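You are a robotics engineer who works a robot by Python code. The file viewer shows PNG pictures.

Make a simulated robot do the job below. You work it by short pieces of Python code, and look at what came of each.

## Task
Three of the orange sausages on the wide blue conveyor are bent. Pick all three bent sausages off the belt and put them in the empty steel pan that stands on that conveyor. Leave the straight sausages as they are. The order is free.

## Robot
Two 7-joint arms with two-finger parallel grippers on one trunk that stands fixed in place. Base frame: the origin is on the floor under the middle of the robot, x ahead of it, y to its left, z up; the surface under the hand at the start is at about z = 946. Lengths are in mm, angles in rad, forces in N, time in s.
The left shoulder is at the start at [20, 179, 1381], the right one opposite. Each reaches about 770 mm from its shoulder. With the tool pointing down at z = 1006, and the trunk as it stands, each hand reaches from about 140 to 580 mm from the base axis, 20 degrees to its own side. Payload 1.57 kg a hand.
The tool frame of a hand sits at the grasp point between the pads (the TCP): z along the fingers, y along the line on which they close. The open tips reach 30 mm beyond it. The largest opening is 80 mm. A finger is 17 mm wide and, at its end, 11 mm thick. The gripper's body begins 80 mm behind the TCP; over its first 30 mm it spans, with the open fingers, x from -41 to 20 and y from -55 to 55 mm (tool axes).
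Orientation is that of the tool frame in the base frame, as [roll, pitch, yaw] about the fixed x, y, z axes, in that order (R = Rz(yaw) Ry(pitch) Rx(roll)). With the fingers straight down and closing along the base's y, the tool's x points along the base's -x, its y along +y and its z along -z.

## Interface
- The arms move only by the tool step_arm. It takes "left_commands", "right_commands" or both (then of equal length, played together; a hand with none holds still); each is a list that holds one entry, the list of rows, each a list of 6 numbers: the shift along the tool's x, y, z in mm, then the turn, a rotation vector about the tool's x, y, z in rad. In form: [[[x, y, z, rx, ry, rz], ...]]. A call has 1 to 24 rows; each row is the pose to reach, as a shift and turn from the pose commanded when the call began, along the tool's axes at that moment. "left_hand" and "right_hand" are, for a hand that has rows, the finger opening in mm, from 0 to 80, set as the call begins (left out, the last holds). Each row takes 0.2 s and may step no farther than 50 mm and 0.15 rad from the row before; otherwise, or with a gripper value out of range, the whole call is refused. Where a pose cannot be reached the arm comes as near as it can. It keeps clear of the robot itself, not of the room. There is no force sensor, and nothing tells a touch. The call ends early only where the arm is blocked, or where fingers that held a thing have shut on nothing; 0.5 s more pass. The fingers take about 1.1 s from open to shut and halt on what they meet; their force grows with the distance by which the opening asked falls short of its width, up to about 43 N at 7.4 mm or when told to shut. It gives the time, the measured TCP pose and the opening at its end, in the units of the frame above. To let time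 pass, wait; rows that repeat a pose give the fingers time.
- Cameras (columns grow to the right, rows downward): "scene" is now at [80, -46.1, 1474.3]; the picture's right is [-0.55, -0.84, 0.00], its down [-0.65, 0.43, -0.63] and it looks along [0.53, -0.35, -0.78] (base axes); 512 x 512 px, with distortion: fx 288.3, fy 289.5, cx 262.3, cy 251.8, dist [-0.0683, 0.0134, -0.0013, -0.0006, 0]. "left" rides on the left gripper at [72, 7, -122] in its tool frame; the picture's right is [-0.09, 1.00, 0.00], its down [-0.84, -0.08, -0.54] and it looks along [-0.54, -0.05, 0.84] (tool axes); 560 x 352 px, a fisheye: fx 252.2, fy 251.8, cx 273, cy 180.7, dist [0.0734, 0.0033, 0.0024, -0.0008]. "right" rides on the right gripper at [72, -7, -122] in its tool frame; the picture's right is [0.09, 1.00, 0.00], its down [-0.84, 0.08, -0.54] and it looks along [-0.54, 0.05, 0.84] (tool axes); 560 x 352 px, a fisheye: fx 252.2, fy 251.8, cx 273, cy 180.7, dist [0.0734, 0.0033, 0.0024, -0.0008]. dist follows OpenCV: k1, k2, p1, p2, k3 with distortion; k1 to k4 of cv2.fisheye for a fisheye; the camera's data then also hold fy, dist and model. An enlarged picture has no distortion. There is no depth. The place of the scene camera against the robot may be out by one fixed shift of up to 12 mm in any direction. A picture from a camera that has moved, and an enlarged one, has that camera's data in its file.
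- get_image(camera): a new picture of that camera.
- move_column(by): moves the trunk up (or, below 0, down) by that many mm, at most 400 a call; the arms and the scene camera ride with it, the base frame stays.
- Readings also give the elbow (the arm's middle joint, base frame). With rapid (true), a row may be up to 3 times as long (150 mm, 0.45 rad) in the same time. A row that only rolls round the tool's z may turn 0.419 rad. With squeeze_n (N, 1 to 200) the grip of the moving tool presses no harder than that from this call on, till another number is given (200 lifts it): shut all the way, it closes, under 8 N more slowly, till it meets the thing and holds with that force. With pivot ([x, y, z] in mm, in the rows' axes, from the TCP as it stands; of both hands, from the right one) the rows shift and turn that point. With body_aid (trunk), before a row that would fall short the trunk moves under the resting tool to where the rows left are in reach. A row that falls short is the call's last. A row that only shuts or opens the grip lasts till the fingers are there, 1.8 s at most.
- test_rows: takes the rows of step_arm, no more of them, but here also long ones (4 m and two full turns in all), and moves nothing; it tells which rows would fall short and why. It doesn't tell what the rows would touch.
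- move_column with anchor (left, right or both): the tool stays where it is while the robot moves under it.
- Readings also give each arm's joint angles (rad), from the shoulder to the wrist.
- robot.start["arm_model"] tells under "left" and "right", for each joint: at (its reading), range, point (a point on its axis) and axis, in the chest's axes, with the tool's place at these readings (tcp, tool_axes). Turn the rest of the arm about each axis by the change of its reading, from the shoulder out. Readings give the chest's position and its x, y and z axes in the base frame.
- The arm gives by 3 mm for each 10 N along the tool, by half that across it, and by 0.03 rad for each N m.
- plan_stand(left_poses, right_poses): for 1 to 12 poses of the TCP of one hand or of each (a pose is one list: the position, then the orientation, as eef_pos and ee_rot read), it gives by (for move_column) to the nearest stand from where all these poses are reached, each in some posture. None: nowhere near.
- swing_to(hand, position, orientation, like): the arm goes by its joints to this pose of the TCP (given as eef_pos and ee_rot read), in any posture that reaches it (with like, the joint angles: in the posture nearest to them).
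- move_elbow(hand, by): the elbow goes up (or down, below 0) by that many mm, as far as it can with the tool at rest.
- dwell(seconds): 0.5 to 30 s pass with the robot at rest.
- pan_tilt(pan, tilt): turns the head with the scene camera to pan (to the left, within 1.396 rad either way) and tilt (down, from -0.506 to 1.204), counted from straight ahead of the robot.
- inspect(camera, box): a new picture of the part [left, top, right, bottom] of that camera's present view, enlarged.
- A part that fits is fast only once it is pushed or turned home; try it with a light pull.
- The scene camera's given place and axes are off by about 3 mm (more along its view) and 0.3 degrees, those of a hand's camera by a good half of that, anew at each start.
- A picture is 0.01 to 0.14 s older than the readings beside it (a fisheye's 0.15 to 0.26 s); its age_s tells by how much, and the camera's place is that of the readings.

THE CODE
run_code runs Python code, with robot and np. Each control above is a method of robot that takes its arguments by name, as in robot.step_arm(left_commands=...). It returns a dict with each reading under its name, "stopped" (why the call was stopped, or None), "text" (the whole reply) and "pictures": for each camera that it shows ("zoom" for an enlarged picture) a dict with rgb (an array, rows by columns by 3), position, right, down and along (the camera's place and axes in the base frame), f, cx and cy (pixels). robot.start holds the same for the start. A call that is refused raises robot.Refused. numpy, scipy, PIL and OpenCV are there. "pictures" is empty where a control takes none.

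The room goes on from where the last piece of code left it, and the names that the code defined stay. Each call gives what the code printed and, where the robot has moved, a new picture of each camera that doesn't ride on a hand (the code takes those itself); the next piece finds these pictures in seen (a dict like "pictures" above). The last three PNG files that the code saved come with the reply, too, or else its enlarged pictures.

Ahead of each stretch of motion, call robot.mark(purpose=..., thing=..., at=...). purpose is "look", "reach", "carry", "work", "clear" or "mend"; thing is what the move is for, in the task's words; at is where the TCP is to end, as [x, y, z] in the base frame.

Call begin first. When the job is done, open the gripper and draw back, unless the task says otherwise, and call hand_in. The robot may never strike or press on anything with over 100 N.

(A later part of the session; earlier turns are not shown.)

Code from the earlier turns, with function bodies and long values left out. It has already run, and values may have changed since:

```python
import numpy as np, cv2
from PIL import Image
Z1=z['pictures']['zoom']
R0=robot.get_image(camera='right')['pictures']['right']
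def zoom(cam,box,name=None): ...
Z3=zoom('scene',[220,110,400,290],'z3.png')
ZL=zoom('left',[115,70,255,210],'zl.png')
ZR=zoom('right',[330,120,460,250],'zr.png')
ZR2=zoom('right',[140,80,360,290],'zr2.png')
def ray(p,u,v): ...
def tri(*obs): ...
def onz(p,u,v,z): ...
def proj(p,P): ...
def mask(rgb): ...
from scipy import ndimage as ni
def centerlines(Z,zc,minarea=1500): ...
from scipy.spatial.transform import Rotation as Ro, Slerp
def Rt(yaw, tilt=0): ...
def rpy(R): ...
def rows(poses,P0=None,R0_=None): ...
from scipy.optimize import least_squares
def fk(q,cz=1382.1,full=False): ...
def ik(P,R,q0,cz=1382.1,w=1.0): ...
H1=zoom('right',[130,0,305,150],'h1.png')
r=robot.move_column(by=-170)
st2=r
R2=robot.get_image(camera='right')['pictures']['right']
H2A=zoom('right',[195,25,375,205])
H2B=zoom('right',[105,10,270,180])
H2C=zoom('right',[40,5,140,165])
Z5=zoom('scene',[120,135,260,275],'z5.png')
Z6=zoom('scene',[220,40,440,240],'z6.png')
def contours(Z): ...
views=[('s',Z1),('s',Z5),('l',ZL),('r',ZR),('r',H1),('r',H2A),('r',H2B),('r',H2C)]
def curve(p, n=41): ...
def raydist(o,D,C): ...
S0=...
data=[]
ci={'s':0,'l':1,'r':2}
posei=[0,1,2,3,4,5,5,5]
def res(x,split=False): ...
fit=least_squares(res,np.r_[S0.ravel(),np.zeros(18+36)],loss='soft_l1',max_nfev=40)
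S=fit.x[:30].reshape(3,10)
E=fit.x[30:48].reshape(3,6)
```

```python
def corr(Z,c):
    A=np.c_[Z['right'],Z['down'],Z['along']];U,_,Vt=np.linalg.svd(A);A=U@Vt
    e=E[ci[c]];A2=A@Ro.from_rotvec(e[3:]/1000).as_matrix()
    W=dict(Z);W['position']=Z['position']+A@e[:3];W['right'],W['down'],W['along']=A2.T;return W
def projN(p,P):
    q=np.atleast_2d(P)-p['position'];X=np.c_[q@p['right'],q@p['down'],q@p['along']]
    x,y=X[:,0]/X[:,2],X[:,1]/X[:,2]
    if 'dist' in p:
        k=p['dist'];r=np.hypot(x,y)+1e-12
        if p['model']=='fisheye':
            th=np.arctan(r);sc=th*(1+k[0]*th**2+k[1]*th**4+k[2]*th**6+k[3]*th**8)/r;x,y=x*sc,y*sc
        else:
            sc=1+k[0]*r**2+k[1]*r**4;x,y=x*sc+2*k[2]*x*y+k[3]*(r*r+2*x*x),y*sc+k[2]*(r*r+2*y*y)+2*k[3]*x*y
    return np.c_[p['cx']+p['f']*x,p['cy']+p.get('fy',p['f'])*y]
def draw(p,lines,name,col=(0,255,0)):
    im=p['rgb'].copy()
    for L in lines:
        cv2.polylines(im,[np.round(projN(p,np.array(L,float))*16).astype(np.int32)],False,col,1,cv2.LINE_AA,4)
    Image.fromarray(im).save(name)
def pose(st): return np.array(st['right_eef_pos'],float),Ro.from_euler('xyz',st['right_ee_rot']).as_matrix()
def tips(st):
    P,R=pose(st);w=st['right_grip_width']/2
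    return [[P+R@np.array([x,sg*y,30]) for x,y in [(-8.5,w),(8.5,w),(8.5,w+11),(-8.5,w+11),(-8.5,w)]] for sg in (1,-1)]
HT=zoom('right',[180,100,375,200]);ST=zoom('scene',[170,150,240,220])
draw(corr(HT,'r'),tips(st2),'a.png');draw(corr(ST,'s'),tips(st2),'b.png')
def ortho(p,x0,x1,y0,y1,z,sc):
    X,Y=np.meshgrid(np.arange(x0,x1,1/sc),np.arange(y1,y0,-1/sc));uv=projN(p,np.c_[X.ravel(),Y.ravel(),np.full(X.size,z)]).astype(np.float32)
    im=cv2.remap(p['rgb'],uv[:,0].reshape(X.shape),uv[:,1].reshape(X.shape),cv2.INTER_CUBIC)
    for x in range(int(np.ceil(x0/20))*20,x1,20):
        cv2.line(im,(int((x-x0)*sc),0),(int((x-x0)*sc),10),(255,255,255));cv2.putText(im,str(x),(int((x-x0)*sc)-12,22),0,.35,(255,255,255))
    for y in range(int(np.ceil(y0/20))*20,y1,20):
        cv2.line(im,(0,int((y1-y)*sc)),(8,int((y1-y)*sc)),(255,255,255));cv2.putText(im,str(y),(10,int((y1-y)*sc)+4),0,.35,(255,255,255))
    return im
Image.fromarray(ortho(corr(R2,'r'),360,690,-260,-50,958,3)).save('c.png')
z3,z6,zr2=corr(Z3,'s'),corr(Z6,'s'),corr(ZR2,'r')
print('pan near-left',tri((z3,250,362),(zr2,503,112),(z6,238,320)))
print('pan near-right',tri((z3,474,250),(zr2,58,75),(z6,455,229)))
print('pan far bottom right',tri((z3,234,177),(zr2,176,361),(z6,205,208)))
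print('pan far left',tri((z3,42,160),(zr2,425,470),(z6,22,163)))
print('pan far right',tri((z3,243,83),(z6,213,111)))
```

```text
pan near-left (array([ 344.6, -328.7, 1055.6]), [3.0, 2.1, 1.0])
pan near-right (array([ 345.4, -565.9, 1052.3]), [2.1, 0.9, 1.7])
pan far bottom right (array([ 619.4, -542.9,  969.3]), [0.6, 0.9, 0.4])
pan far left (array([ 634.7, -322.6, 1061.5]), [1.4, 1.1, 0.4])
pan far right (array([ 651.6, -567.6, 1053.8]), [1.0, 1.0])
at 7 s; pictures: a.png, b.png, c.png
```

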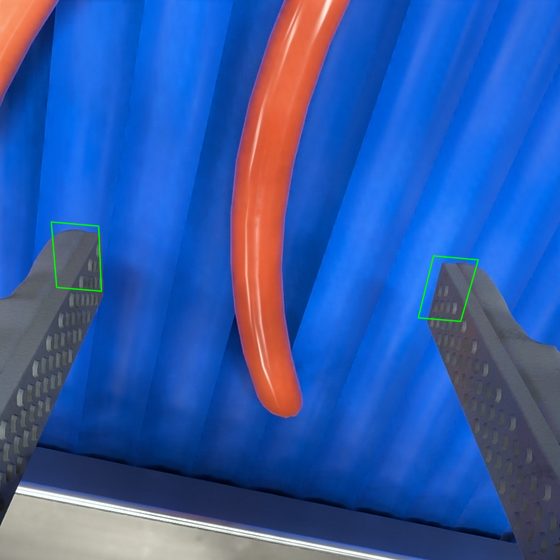

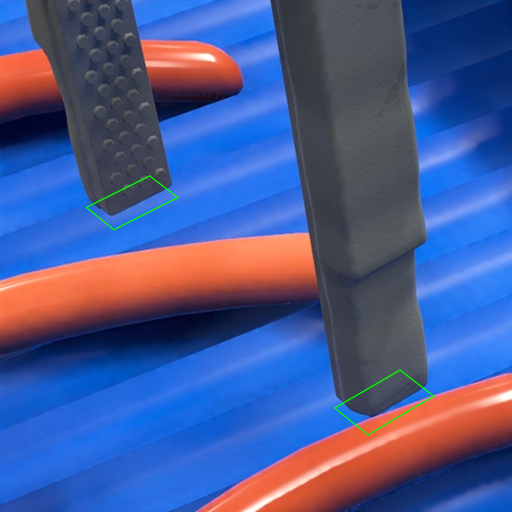

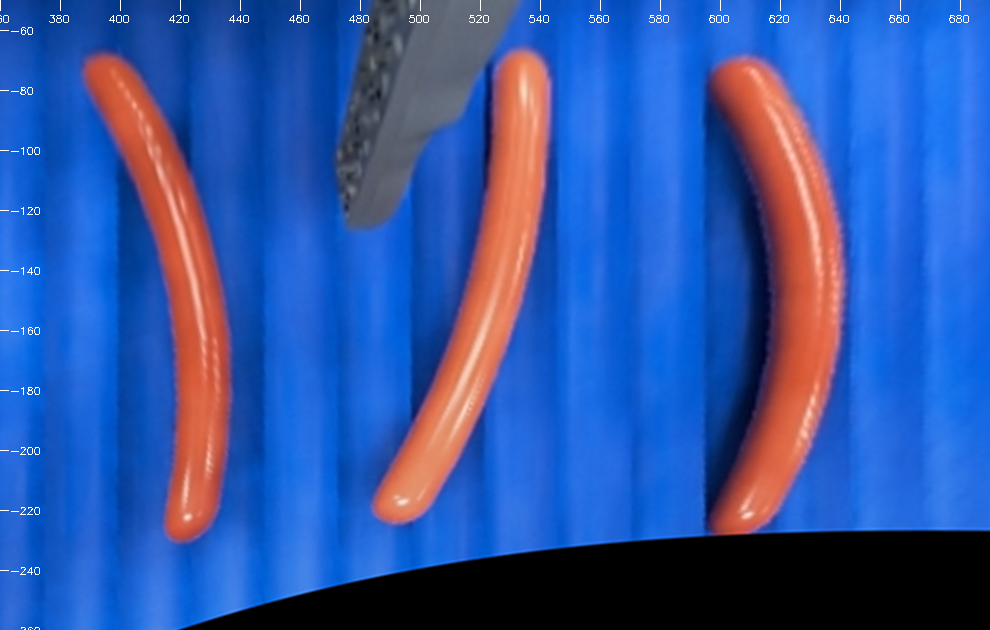

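```python
st=st2
def ease(n):
    t=np.arange(1,n+1)/n;return t*t*(3-2*t)
def line(P1,R1,n,frm=None):
    P0,R0_=pose(st) if frm is None else frm;sl=Slerp([0,1],Ro.from_matrix([R0_,R1]))
    return [(P0+(np.array(P1)-P0)*a,sl(a).as_matrix()) for a in ease(n)]
def go(ps,test=True,**kw):
    global st
    rw=rows(ps,*pose(st))
    if test:
        t=robot.test_rows(right_commands=[rw])['text']
        if 'would fall short' in t: raise RuntimeError(t)
    st=robot.step_arm(right_commands=[rw],**kw)
    print('t',st['t'],'stopped',st['stopped'],st['right_eef_pos'],st['right_ee_rot'],'grip',st['right_grip_width'],st['right_joint angles'],'elbow',st['right_elbow'],'chest',st['chest position'])
    return st
def shot(name='r.png'):
    p=robot.get_image(camera='right')['pictures']['right'];Image.fromarray(p['rgb']).save(name);return p
RA=Rt(np.pi/2+0.18);GA=np.array([425.5,-150.5,989.5])
robot.mark(purpose='reach',thing='nearest bent sausage',at=GA.tolist())
go(line(GA,RA,5),right_hand=36)
R3=shot()
HT=zoom('right',[215,90,335,210],'a.png');ST=zoom('scene',[160,170,250,260],'b.png')
```

```text
t 8.0 stopped None [424.6, -149.3, 989.5] [-3.141, 0.001, -1.388] grip 35.9 [1.443, 0.745, -1.442, 1.73, 1.485, -1.627, -0.777] elbow [251.5, -353.6, 1181.4] chest [-0.5, -0.4, 1212.0]
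at 8 s; pictures: scene, r.png, a.png, b.png
```

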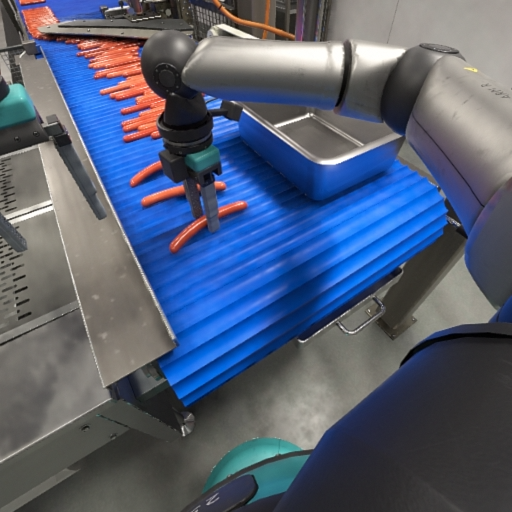

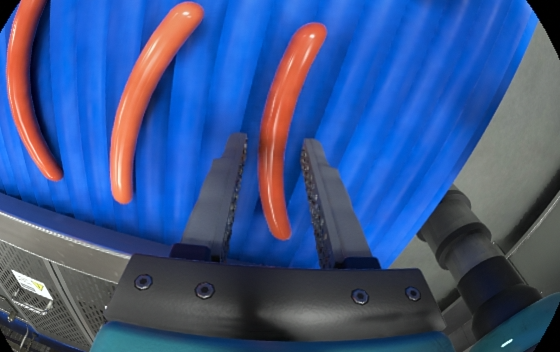

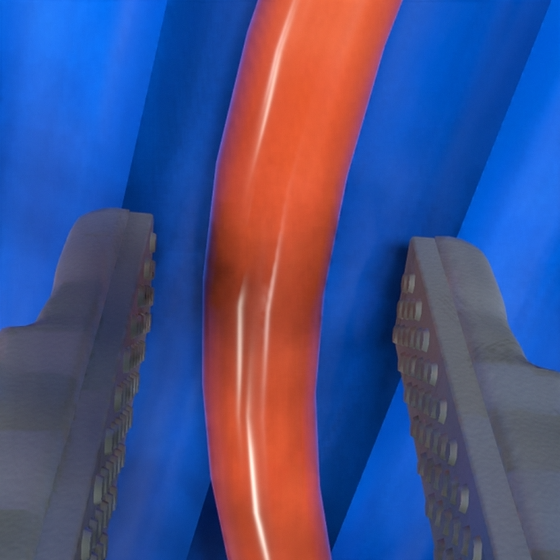

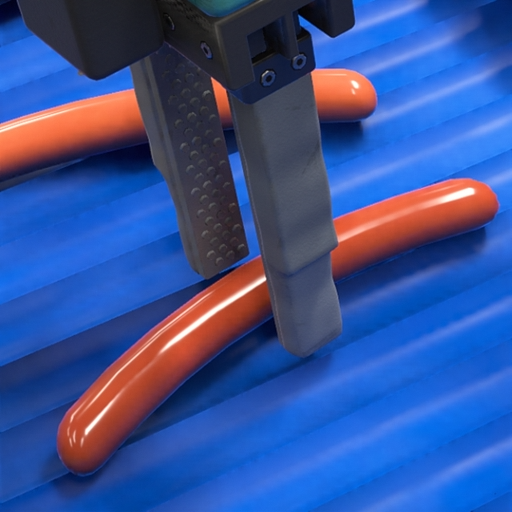

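```python
st3=st
H3A=zoom('right',[200,15,400,250]);H3B=zoom('right',[90,0,230,215]);H3C=zoom('right',[0,30,90,190])
ST2=zoom('scene',[185,200,230,245],'b.png')
def addview(c,Z,pi):
    uv=contours(Z);d=np.c_[(uv[:,0]-Z['cx'])/Z['f'],(uv[:,1]-Z['cy'])/Z['f'],np.ones(len(uv))];d/=np.linalg.norm(d,axis=1)[:,None]
    A=np.c_[Z['right'],Z['down'],Z['along']];U,_,Vt=np.linalg.svd(A);A=U@Vt
    ds=np.array([raydist(Z['position'],d@A.T,curve(p)) for p in S]);k=ds.argmin(0);ok=ds.min(0)<25
    data.append((c,Z['position'],A,d[ok],k[ok]));posei.append(pi);print(c,ok.sum())
for Z in (H3A,H3B,H3C): addview('r',Z,6)
addview('s',ST,1)
fit=least_squares(res,np.r_[fit.x,np.zeros(6)],loss='soft_l1',max_nfev=30)
S=fit.x[:30].reshape(3,10);E=fit.x[30:48].reshape(3,6)
print(S.round(1));print(E.round(1));print(fit.x[48:].reshape(-1,6).round(1))
draw(corr(HT,'r'),tips(st3)+[curve(S[0])],'a.png');draw(corr(ST2,'s'),tips(st3)+[curve(S[0])],'b.png')
```

```text
r 180
r 212
r 171
s 154
[[ 425.4 -149.5  965.3  423.7 -221.8  965.2  398.4  -81.8  965.     8.4]
 [ 521.3 -151.3  966.   491.8 -216.6  965.3  531.2  -80.   963.4    8.4]
 [ 621.8 -150.1  967.6  605.1 -221.4  960.1  605.6  -78.4  959.8    8. ]]
[[ -8.   -1.4 -10.   -4.3   3.7  -0.5]
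 [  0.1  -1.1  -0.6   1.4  -1.3   1.6]
 [  1.2   2.2   1.8  -0.9  -0.5  -1.5]]
[[-0.3 -0.3  0.6 -0.6 -0.1 -0.2]
 [ 0.3  0.2 -0.7  0.3  0.4  0.1]
 [ 0.  -0.1 -0.1  0.3 -0.3  0.4]
 [-0.   0.3  0.  -1.   0.   0.8]
 [ 0.1 -0.8  1.4  0.3  1.3 -0.5]
 [-0.3 -0.   0.1  0.2 -0.2 -0.2]
 [ 0.3  0.6 -2.6  0.1 -1.2 -0.3]]
at 8 s; pictures: a.png, b.png
```

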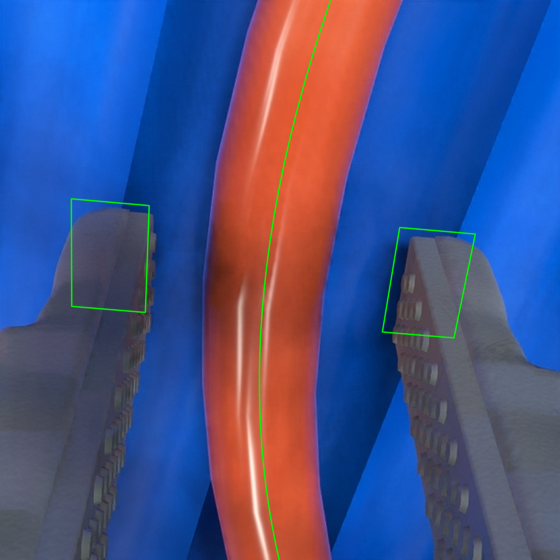

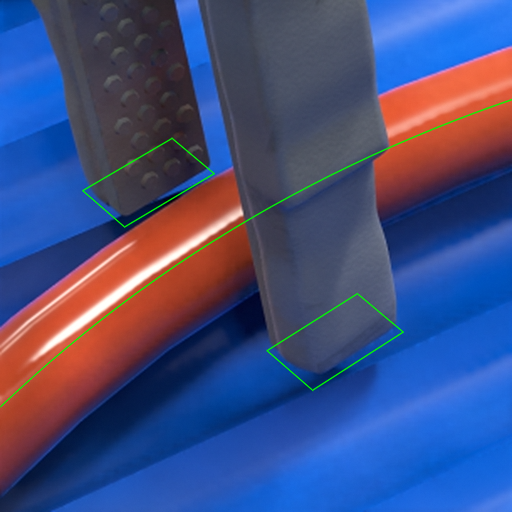

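```python
def grip(w,**kw):
    global st
    st=robot.step_arm(right_commands=[[[0,0,0,0,0,0]]],right_hand=w,**kw)
    print('t',st['t'],'stopped',st['stopped'],st['right_eef_pos'],'grip',st['right_grip_width'])
grip(0,squeeze_n=10)
shot();zoom('scene',[160,170,250,260],'b.png')
from scipy.interpolate import BSpline
def arc(ctrl,R1,n,rot=(0.15,0.85),frm=None):
    P0,R0_=pose(st) if frm is None else frm
    C=np.array([P0]+[np.array(c,float) for c in ctrl]);k=2
    kn=np.r_[[0]*k,np.linspace(0,1,len(C)-k+1),[1]*k];Q=BSpline(kn,C,k)(np.linspace(0,1,600))
    L=np.r_[0,np.cumsum(np.linalg.norm(np.diff(Q,axis=0),axis=1))];L/=L[-1]
    v=np.minimum(1,np.minimum((np.arange(n)+.6)/3,(n-np.arange(n)-.5)/4));A=np.cumsum(v)/v.sum()
    sl=Slerp([0,1],Ro.from_matrix([R0_,R1]));out=[]
    for a in A:
        b=np.clip((a-rot[0])/(rot[1]-rot[0]),0,1);b=b*b*(3-2*b)
        out.append((np.array([np.interp(a,L,Q[:,i]) for i in range(3)]),sl(b).as_matrix()))
    return out
PA=np.array([412,-446,993.])
ps=arc([[425,-150,1060],[425,-150,1135],[412,-446,1135],[412,-446,1060],PA],Rt(np.pi/2),17)
print(np.array([p for p,_ in ps]).round());print(robot.test_rows(right_commands=[rows(ps,*pose(st))])['text'])
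Image.fromarray(np.hstack([ortho(corr(Z3,'s'),310,690,-610,-290,1057,1.6),ortho(corr(R0,'r'),310,690,-610,-290,1057,1.6)])).save('c.png')
```

```text
t 9.6 stopped None [424.7, -149.2, 989.2] grip 18.5
[[ 425. -149.  997.]
 [ 425. -150. 1018.]
 [ 425. -150. 1052.]
 [ 425. -150. 1092.]
 [ 424. -172. 1121.]
 [ 422. -210. 1130.]
 [ 421. -249. 1134.]
 [ 419. -288. 1135.]
 [ 417. -328. 1135.]
 [ 415. -367. 1132.]
 [ 414. -406. 1126.]
 [ 412. -441. 1110.]
 [ 412. -446. 1072.]
 [ 412. -446. 1037.]
 [ 412. -446. 1013.]
 [ 412. -446.  998.]
 [ 412. -446.  993.]]
every row is in reach
at 10 s; pictures: scene, r.png, b.png, c.png
```

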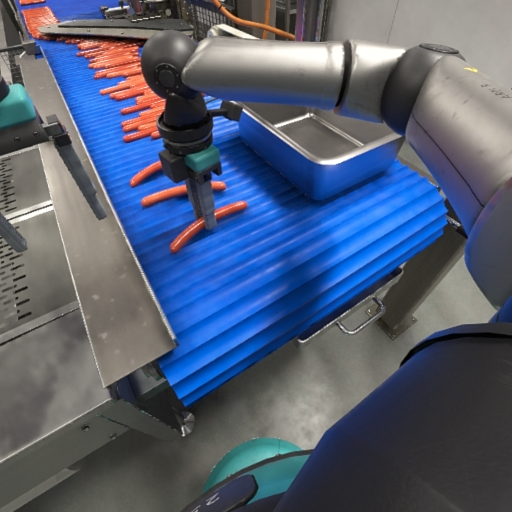

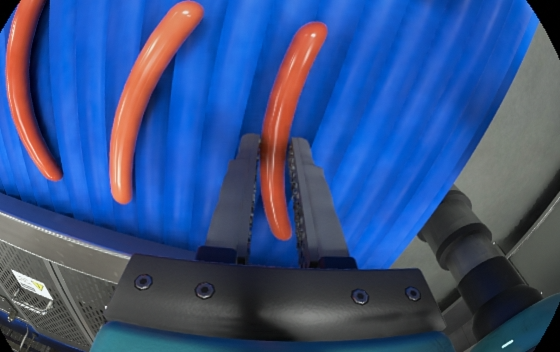

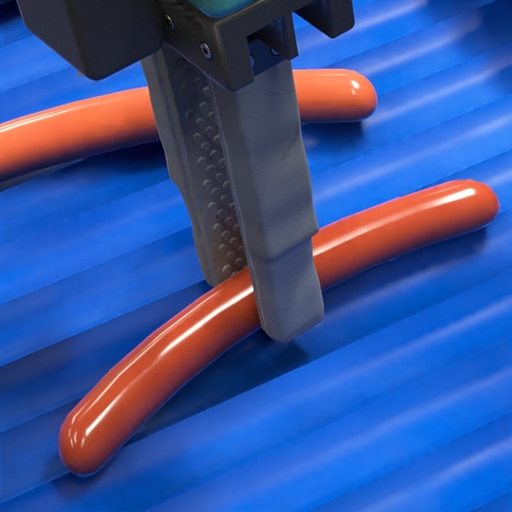

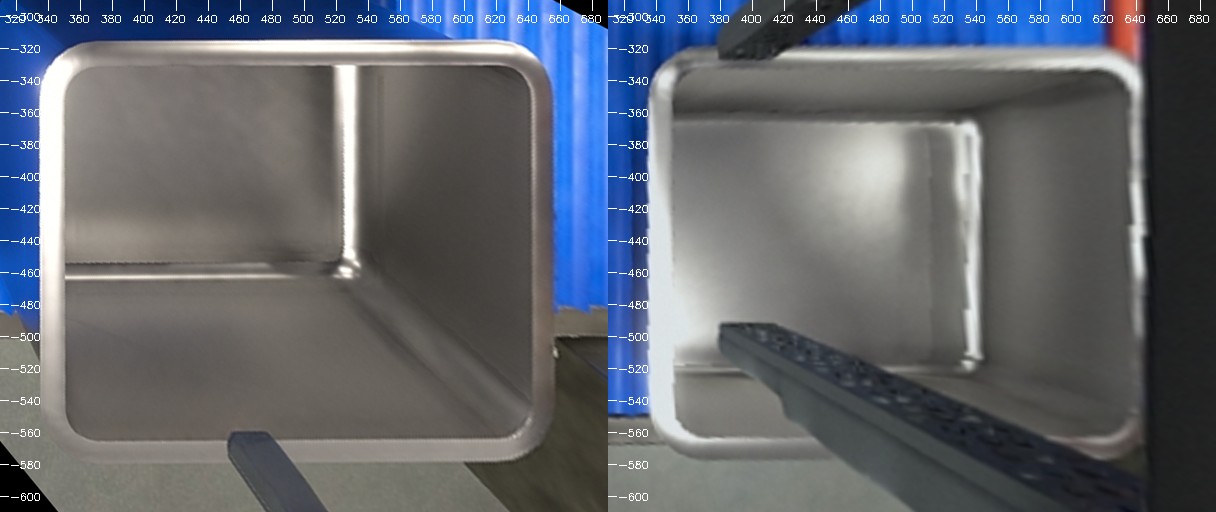

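```python
PA=np.array([412,-446,993.5])
robot.mark(purpose='carry',thing='nearest bent sausage to the steel pan',at=PA.tolist())
go(arc([[425,-150,1060],[425,-150,1135],[412,-446,1135],[412,-446,1060],PA],Rt(np.pi/2),18))
R4=shot();zoom('right',[160,10,400,250],'a.png')
```

```text
t 13.7 stopped None [414.3, -447.6, 992.9] [3.137, 0.001, -1.566] grip 18.2 [1.541, 1.227, -1.557, 1.319, 1.567, -1.559, -1.484] elbow [143.7, -445.9, 1206.4] chest [0.3, 0.5, 1212.4]
at 14 s; pictures: scene, r.png, a.png
```

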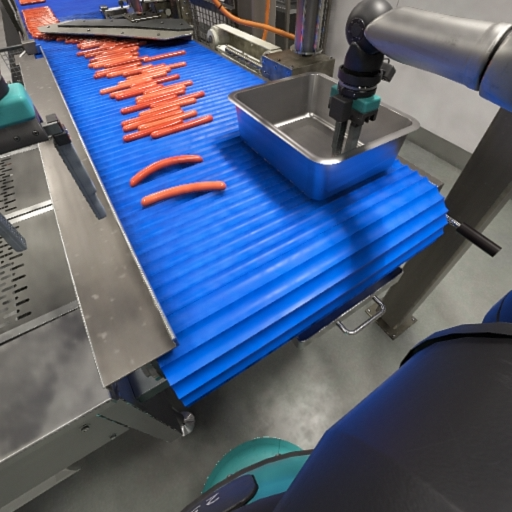

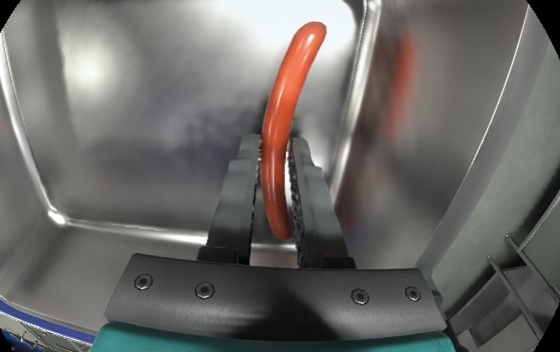

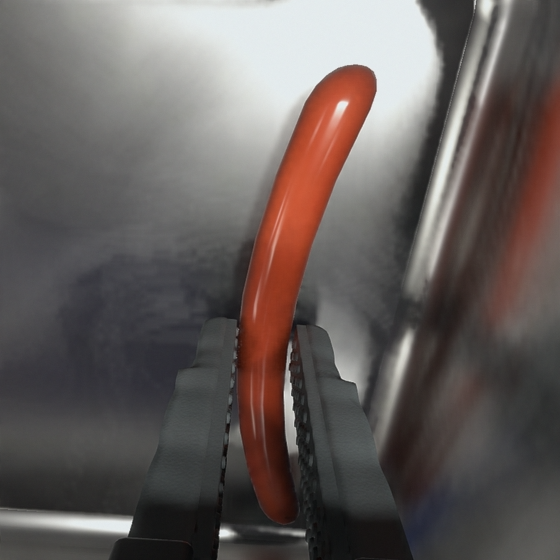

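```python
cmd=(np.array([413.5,-447.1,992.6]),Rt(np.pi/2))
def go2(ps,**kw):
    global st,cmd
    rw=rows(ps,*cmd)
    t=robot.test_rows(right_commands=[rw])['text']
    if 'would fall short' in t: raise RuntimeError(t)
    st=robot.step_arm(right_commands=[rw],**kw);cmd=ps[-1]
    print('t',st['t'],'stopped',st['stopped'],st['right_eef_pos'],'want',cmd[0].round(1),st['right_ee_rot'],'grip',st['right_grip_width'],st['right_joint angles'],'elbow',st['right_elbow'],'chest',st['chest position'])
RB=Rt(np.pi/2-0.281);GB=np.array([521.8,-151.5,988.7])
ps=arc([[413.5,-447,1060],[413.5,-447,1135],[521.8,-151.5,1135],[521.8,-151.5,1050],GB],RB,17,frm=cmd)
print(np.array([p for p,_ in ps]).round());print(robot.test_rows(right_commands=[rows(ps,*cmd)])['text'])
robot.mark(purpose='clear',thing='first bent sausage in the steel pan',at=cmd[0].tolist())
grip(36)
shot('a.png')
robot.mark(purpose='reach',thing='middle bent sausage',at=GB.tolist())
go2(ps)
R5=shot();zoom('scene',[125,140,240,255],'b.png')
```

```text
[[ 414. -447. 1001.]
 [ 414. -447. 1022.]
 [ 414. -447. 1058.]
 [ 414. -447. 1098.]
 [ 424. -420. 1123.]
 [ 437. -382. 1131.]
 [ 451. -344. 1134.]
 [ 465. -306. 1135.]
 [ 479. -268. 1134.]
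 [ 493. -230. 1132.]
 [ 507. -192. 1125.]
 [ 519. -158. 1109.]
 [ 522. -152. 1070.]
 [ 522. -152. 1034.]
 [ 522. -152. 1009.]
 [ 522. -152.  994.]
 [ 522. -152.  989.]]
every row is in reach
t 14.2 stopped None [414.4, -447.7, 992.9] grip 36.3
t 17.9 stopped None [521.3, -152.7, 988.2] want [ 521.8 -151.5  988.7] [3.136, -0.006, -1.85] grip 36.3 [1.536, 0.483, -1.545, 1.126, 1.541, -1.574, -0.649] elbow [291.7, -287.5, 1200.9] chest [-0.2, 0.2, 1207.8]
at 18 s; pictures: scene, a.png, r.png, b.png
```

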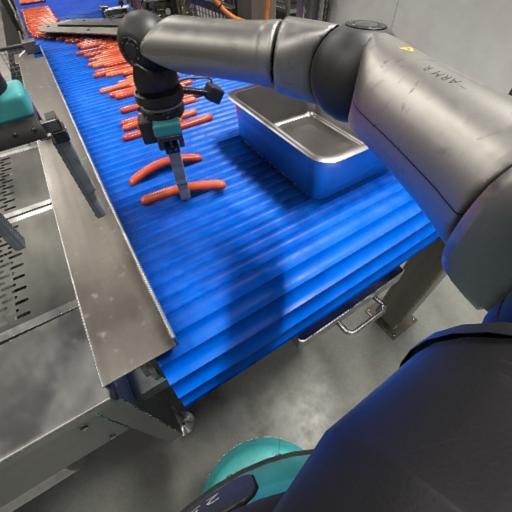

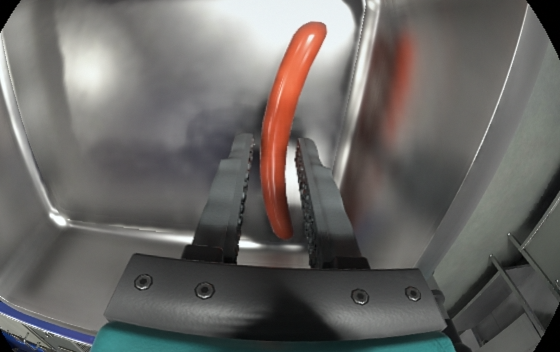

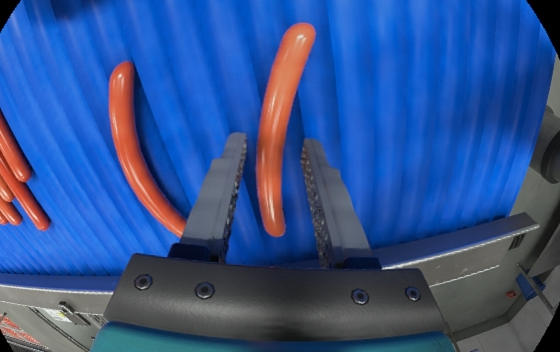

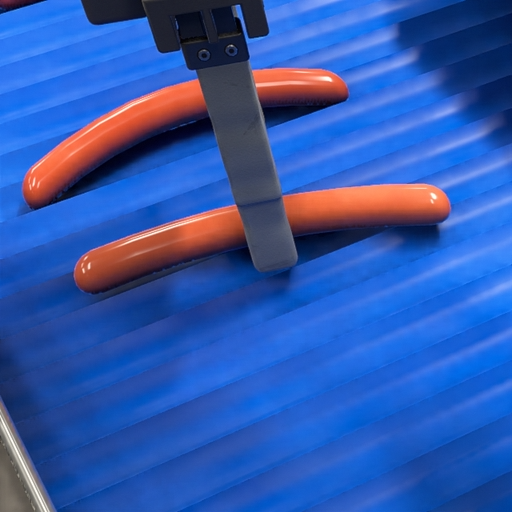

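```python
st5=st
R5=shot();H5C=zoom('right',[60,50,250,240],'a.png');H5B=zoom('right',[200,15,400,250]);Z7=zoom('scene',[125,140,240,255])
grip(0,squeeze_n=10)
assert 14<st['right_grip_width']<22
PB=np.array([468,-447,992.])
robot.mark(purpose='carry',thing='middle bent sausage to the steel pan',at=PB.tolist())
go2(arc([[521.8,-151.5,1060],[521.8,-151.5,1135],[468,-447,1135],[468,-447,1060],PB],Rt(np.pi/2),18,frm=cmd))
R6=shot()
```

```text
t 19.5 stopped None [521.5, -152.6, 988.1] grip 17.9
t 23.4 stopped None [466.7, -445.7, 991.2] want [ 468. -447.  992.] [3.138, -0.001, -1.568] grip 17.8 [1.522, 1.002, -1.517, 0.97, 1.543, -1.569, -1.606] elbow [198.4, -407.2, 1204.0] chest [-0.1, 0.3, 1211.1]
at 23 s; pictures: scene, a.png, r.png
```

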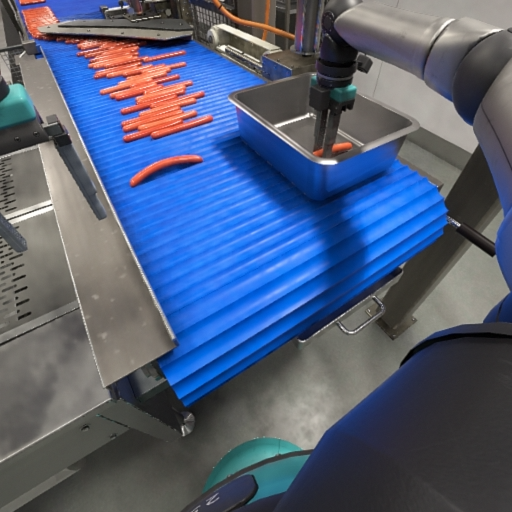

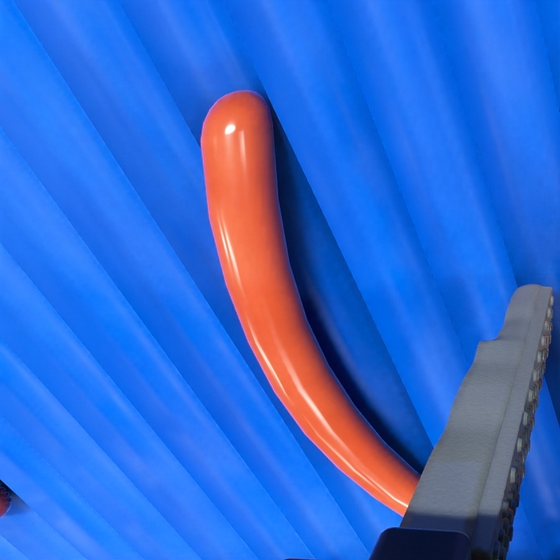

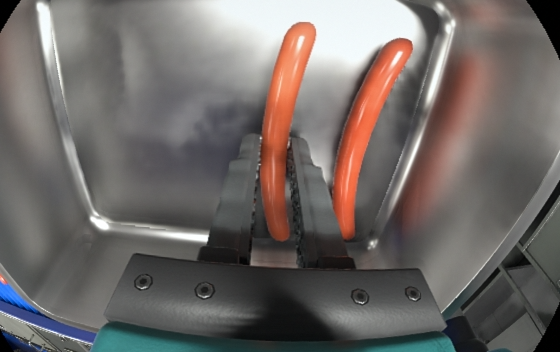

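```python
addview('r',H5C,7);addview('r',H5B,7);addview('s',Z7,8)
fit=least_squares(res,np.r_[fit.x,np.zeros(12)],loss='soft_l1',max_nfev=20)
S=fit.x[:30].reshape(3,10);E=fit.x[30:48].reshape(3,6)
print(S.round(1));print(E.round(1));print(fit.x[48:].reshape(-1,6).round(1))
RC=Rt(np.pi/2,np.radians(12.5));GC=S[2,:3]-24*RC[:,2];print(GC)
ps=arc([[468,-447,1060],[468,-447,1130],[580,GC[1],1130],GC-60*RC[:,2],GC],RC,18,rot=(0.15,0.7),frm=cmd)
print(np.array([np.r_[p,np.linalg.norm(p-210*R[:,2]-[20,-179,1210])] for p,R in ps]).round());print(robot.test_rows(right_commands=[rows(ps,*cmd)])['text'])
```

```text
r 136
r 168
s 128
[[ 426.1 -149.3  963.   424.3 -222.   962.8  399.   -81.2  962.8    8.4]
 [ 522.5 -151.2  963.7  492.9 -216.7  963.1  532.4  -79.6  961.3    8.5]
 [ 623.2 -150.1  965.6  606.6 -221.7  958.   607.1  -78.1  957.8    8.1]]
[[ -7.6   0.2 -10.9  -3.7   3.    1.2]
 [  0.7  -1.   -0.5   1.3  -0.9   2.4]
 [  0.7   1.5   1.3  -1.4  -1.1  -1.1]]
[[-0.4 -0.4  0.7 -0.3 -0.  -0.3]
 [ 0.1  0.2 -0.4 -0.   0.4 -0.1]
 [ 0.1 -0.1 -0.1  0.3 -0.2  0.5]
 [-0.2  0.2  0.1 -1.  -0.6  0.8]
 [ 0.  -1.   2.   0.2  1.4 -0.5]
 [-0.4 -0.4  1.3  0.2  0.3 -0.2]
 [ 0.2  0.2 -1.1  0.4 -1.  -0.6]
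 [ 0.6  2.3 -3.1 -0.3 -0.3  0.2]
 [ 0.2  0.1 -0.2  0.1 -0.1  0.6]]
[ 618.03066932 -150.13232443  989.05469149]
[[ 468. -447. 1000.  522.]
 [ 468. -447. 1020.  522.]
 [ 468. -447. 1053.  525.]
 [ 468. -447. 1091.  530.]
 [ 476. -425. 1117.  528.]
 [ 489. -391. 1125.  521.]
 [ 503. -355. 1128.  513.]
 [ 516. -320. 1130.  507.]
 [ 529. -284. 1130.  503.]
 [ 543. -249. 1129.  503.]
 [ 557. -214. 1125.  508.]
 [ 572. -180. 1118.  519.]
 [ 589. -153. 1099.  532.]
 [ 600. -150. 1063.  538.]
 [ 608. -150. 1031.  544.]
 [ 614. -150. 1008.  549.]
 [ 617. -150.  994.  552.]
 [ 618. -150.  989.  554.]]
every row is in reach
at 23 s; pictures: scene
```

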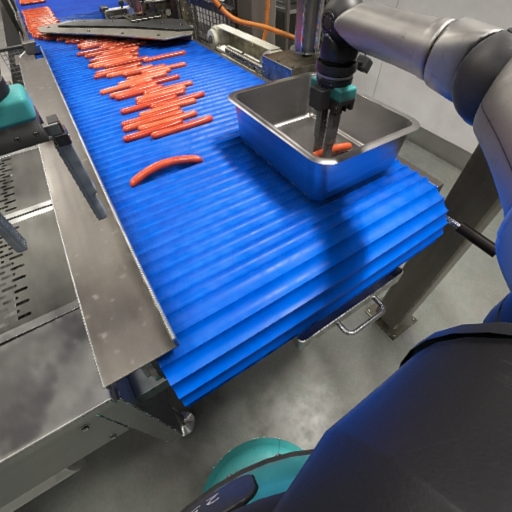

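```python
GC=np.array([617.6,-150.3,990.7])
ps=arc([[468,-447,1060],[468,-447,1130],[580,GC[1],1130],GC-60*RC[:,2],GC],RC,18,rot=(0.15,0.7),frm=cmd)
robot.mark(purpose='clear',thing='second bent sausage in the steel pan',at=cmd[0].tolist())
grip(33)
robot.mark(purpose='reach',thing='far bent sausage',at=GC.tolist())
go2(ps)
R7=shot();HT=zoom('right',[215,90,335,210],'a.png');ST=zoom('scene',[125,125,215,215],'b.png')
```

```text
t 24.0 stopped None [466.9, -445.6, 991.2] grip 33.1
t 27.9 stopped None [617.3, -149.9, 990.0] want [ 617.6 -150.3  990.7] [-2.931, 0.0, -1.571] grip 33.1 [1.513, 0.213, -1.457, 0.559, 1.384, -1.377, -1.223] elbow [310.8, -213.7, 1199.2] chest [0.1, 0.3, 1211.0]
at 28 s; pictures: scene, r.png, a.png, b.png
```

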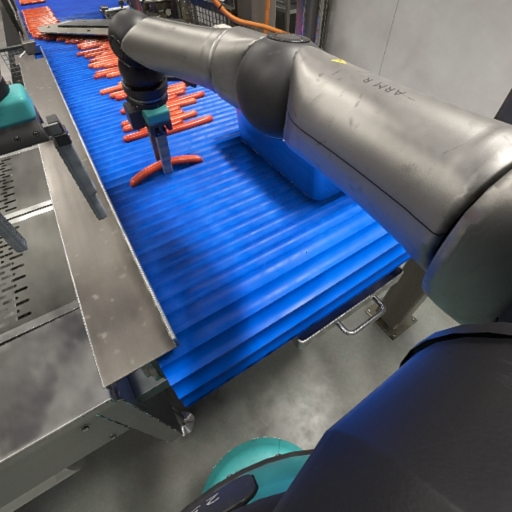

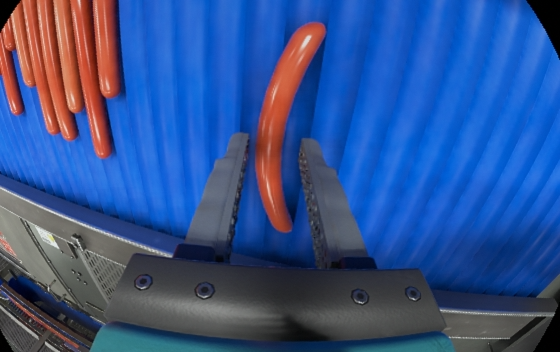

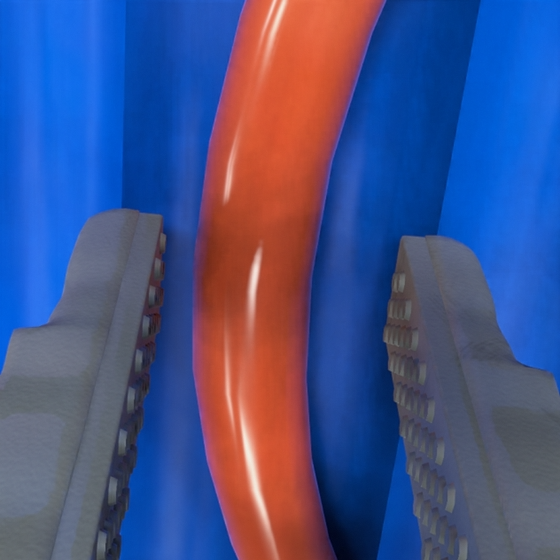

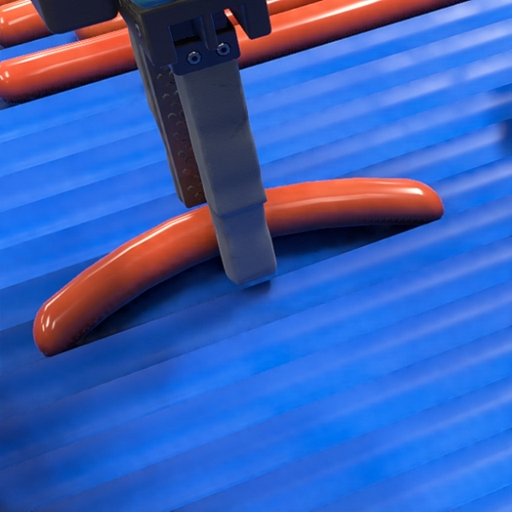

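```python
grip(0,squeeze_n=10)
R8=shot();zoom('right',[215,90,335,210],'a.png');ST=zoom('scene',[125,125,215,215],'b.png')
RP=Rt(np.pi/2,np.radians(5));PC=np.array([520,-447,996.5])
ps=arc([GC-70*RC[:,2],[580,GC[1],1138],[510,-447,1138],PC-65*RP[:,2],PC],RP,18,frm=cmd)
print(np.array([np.r_[p,np.linalg.norm(p-210*R[:,2]-[20,-179,1210])] for p,R in ps]).round());print(robot.test_rows(right_commands=[rows(ps,*cmd)])['text'])
```

```text
t 29.4 stopped None [617.6, -149.1, 991.5] grip 18.5
[[ 616. -150.  998.  551.]
 [ 612. -150. 1018.  547.]
 [ 604. -150. 1049.  541.]
 [ 595. -150. 1086.  536.]
 [ 583. -162. 1117.  531.]
 [ 572. -195. 1130.  526.]
 [ 562. -231. 1135.  523.]
 [ 552. -268. 1138.  523.]
 [ 544. -304. 1138.  526.]
 [ 535. -341. 1137.  532.]
 [ 527. -377. 1134.  539.]
 [ 518. -414. 1127.  547.]
 [ 512. -445. 1109.  553.]
 [ 514. -447. 1072.  551.]
 [ 516. -447. 1039.  549.]
 [ 518. -447. 1015.  550.]
 [ 520. -447. 1001.  551.]
 [ 520. -447.  996.  551.]]
every row is in reach
at 29 s; pictures: scene, r.png, a.png, b.png
```

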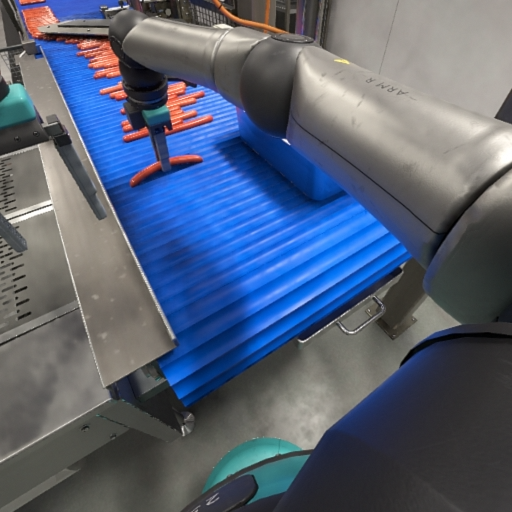

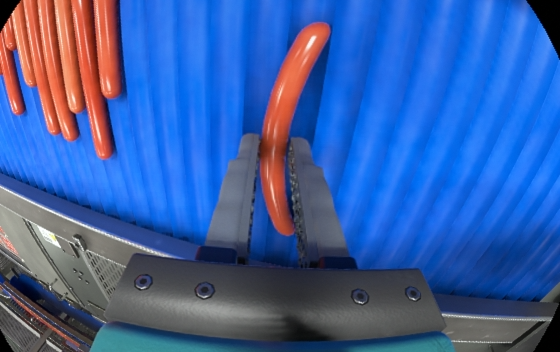

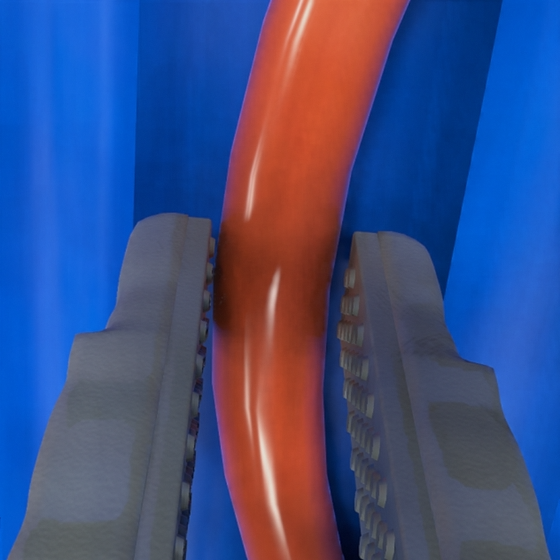

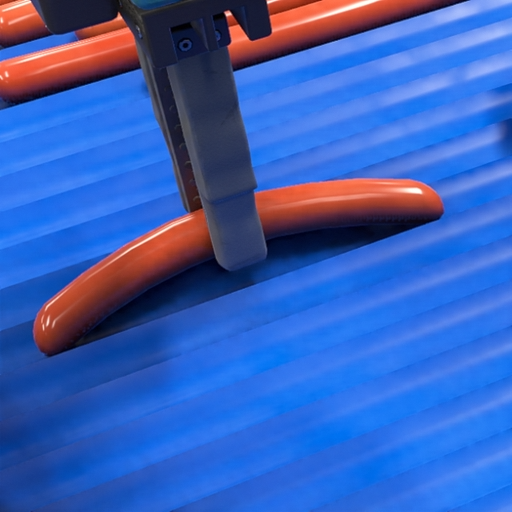

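```python
PC=np.array([520,-447,997.])
ps=arc([GC-70*RC[:,2],[580,GC[1],1138],[510,-447,1138],PC-65*RP[:,2],PC],RP,19,frm=cmd)
robot.mark(purpose='carry',thing='far bent sausage to the steel pan',at=PC.tolist())
go2(ps)
R9=shot();zoom('scene',[260,80,400,200],'b.png')
```

```text
t 33.6 stopped None [519.8, -447.2, 998.1] want [ 520. -447.  997.] [-3.055, -0.007, -1.567] grip 18.6 [1.545, 0.801, -1.51, 0.618, 1.536, -1.494, -1.759] elbow [241.3, -370.4, 1207.3] chest [-0.1, 0.1, 1208.8]
at 34 s; pictures: scene, r.png, b.png
```

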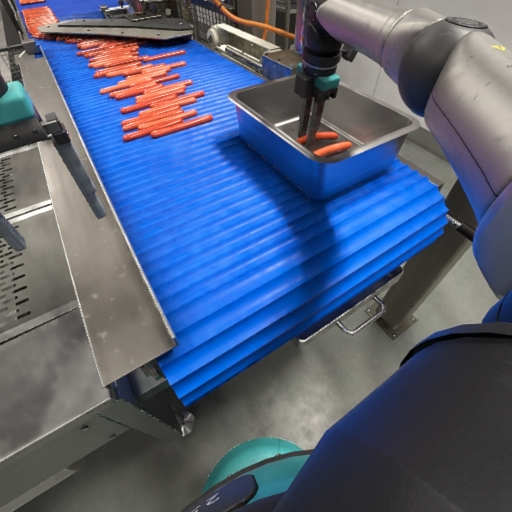

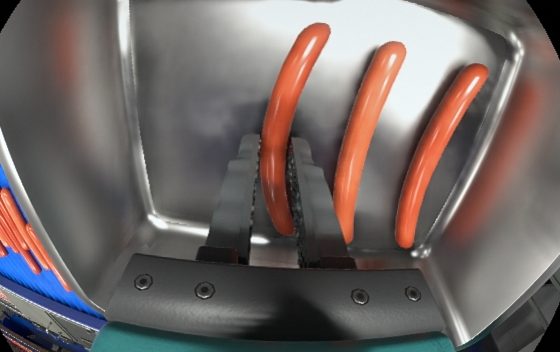

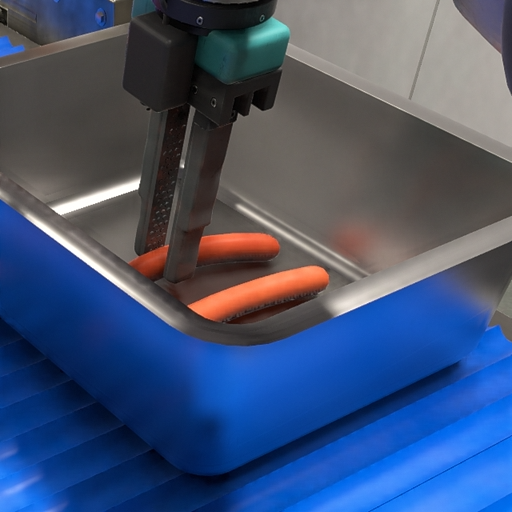

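```python
END=np.array([450,-440,1190.])
ps=arc([PC-70*RP[:,2],[500,-447,1150],END],Rt(np.pi/2),9,frm=cmd)
print(robot.test_rows(right_commands=[rows(ps,*cmd)])['text'])
robot.mark(purpose='clear',thing='third bent sausage in the steel pan',at=END.tolist())
grip(48)
go2(ps)
R10=shot();zoom('scene',[100,45,230,160],'a.png');ZP=zoom('scene',[220,40,440,240],'b.png')
```

```text
every row is in reach
t 34.4 stopped None [520.0, -446.7, 996.7] grip 47.8
t 36.7 stopped None [448.8, -439.9, 1190.2] want [ 450. -440. 1190.] [-3.141, -0.004, -1.569] grip 47.8 [1.957, 0.895, -1.51, 0.817, 1.491, -2.0, -1.663] elbow [209.0, -391.6, 1289.6] chest [-0.2, 0.2, 1213.0]
at 37 s; pictures: scene, r.png, a.png, b.png
```

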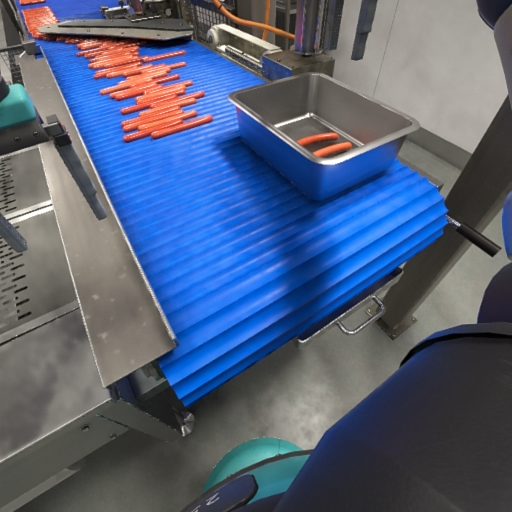

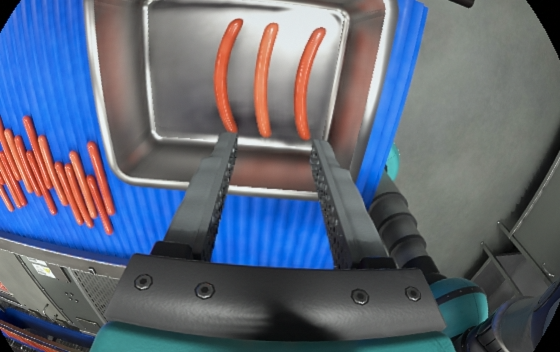

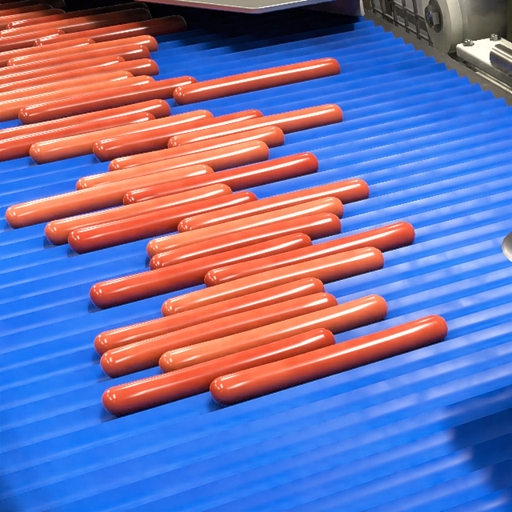

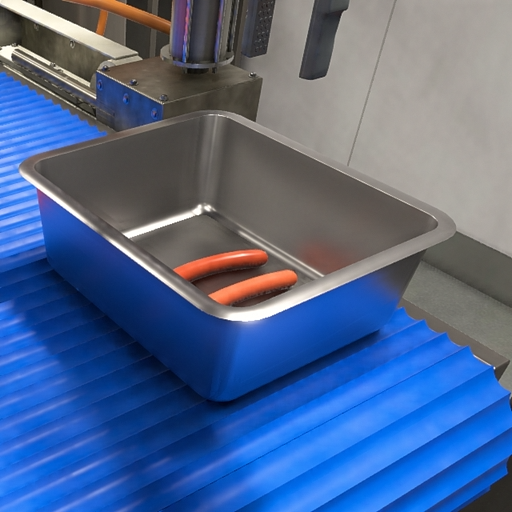

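Request:
hand_in()

```text
Handed in.
```

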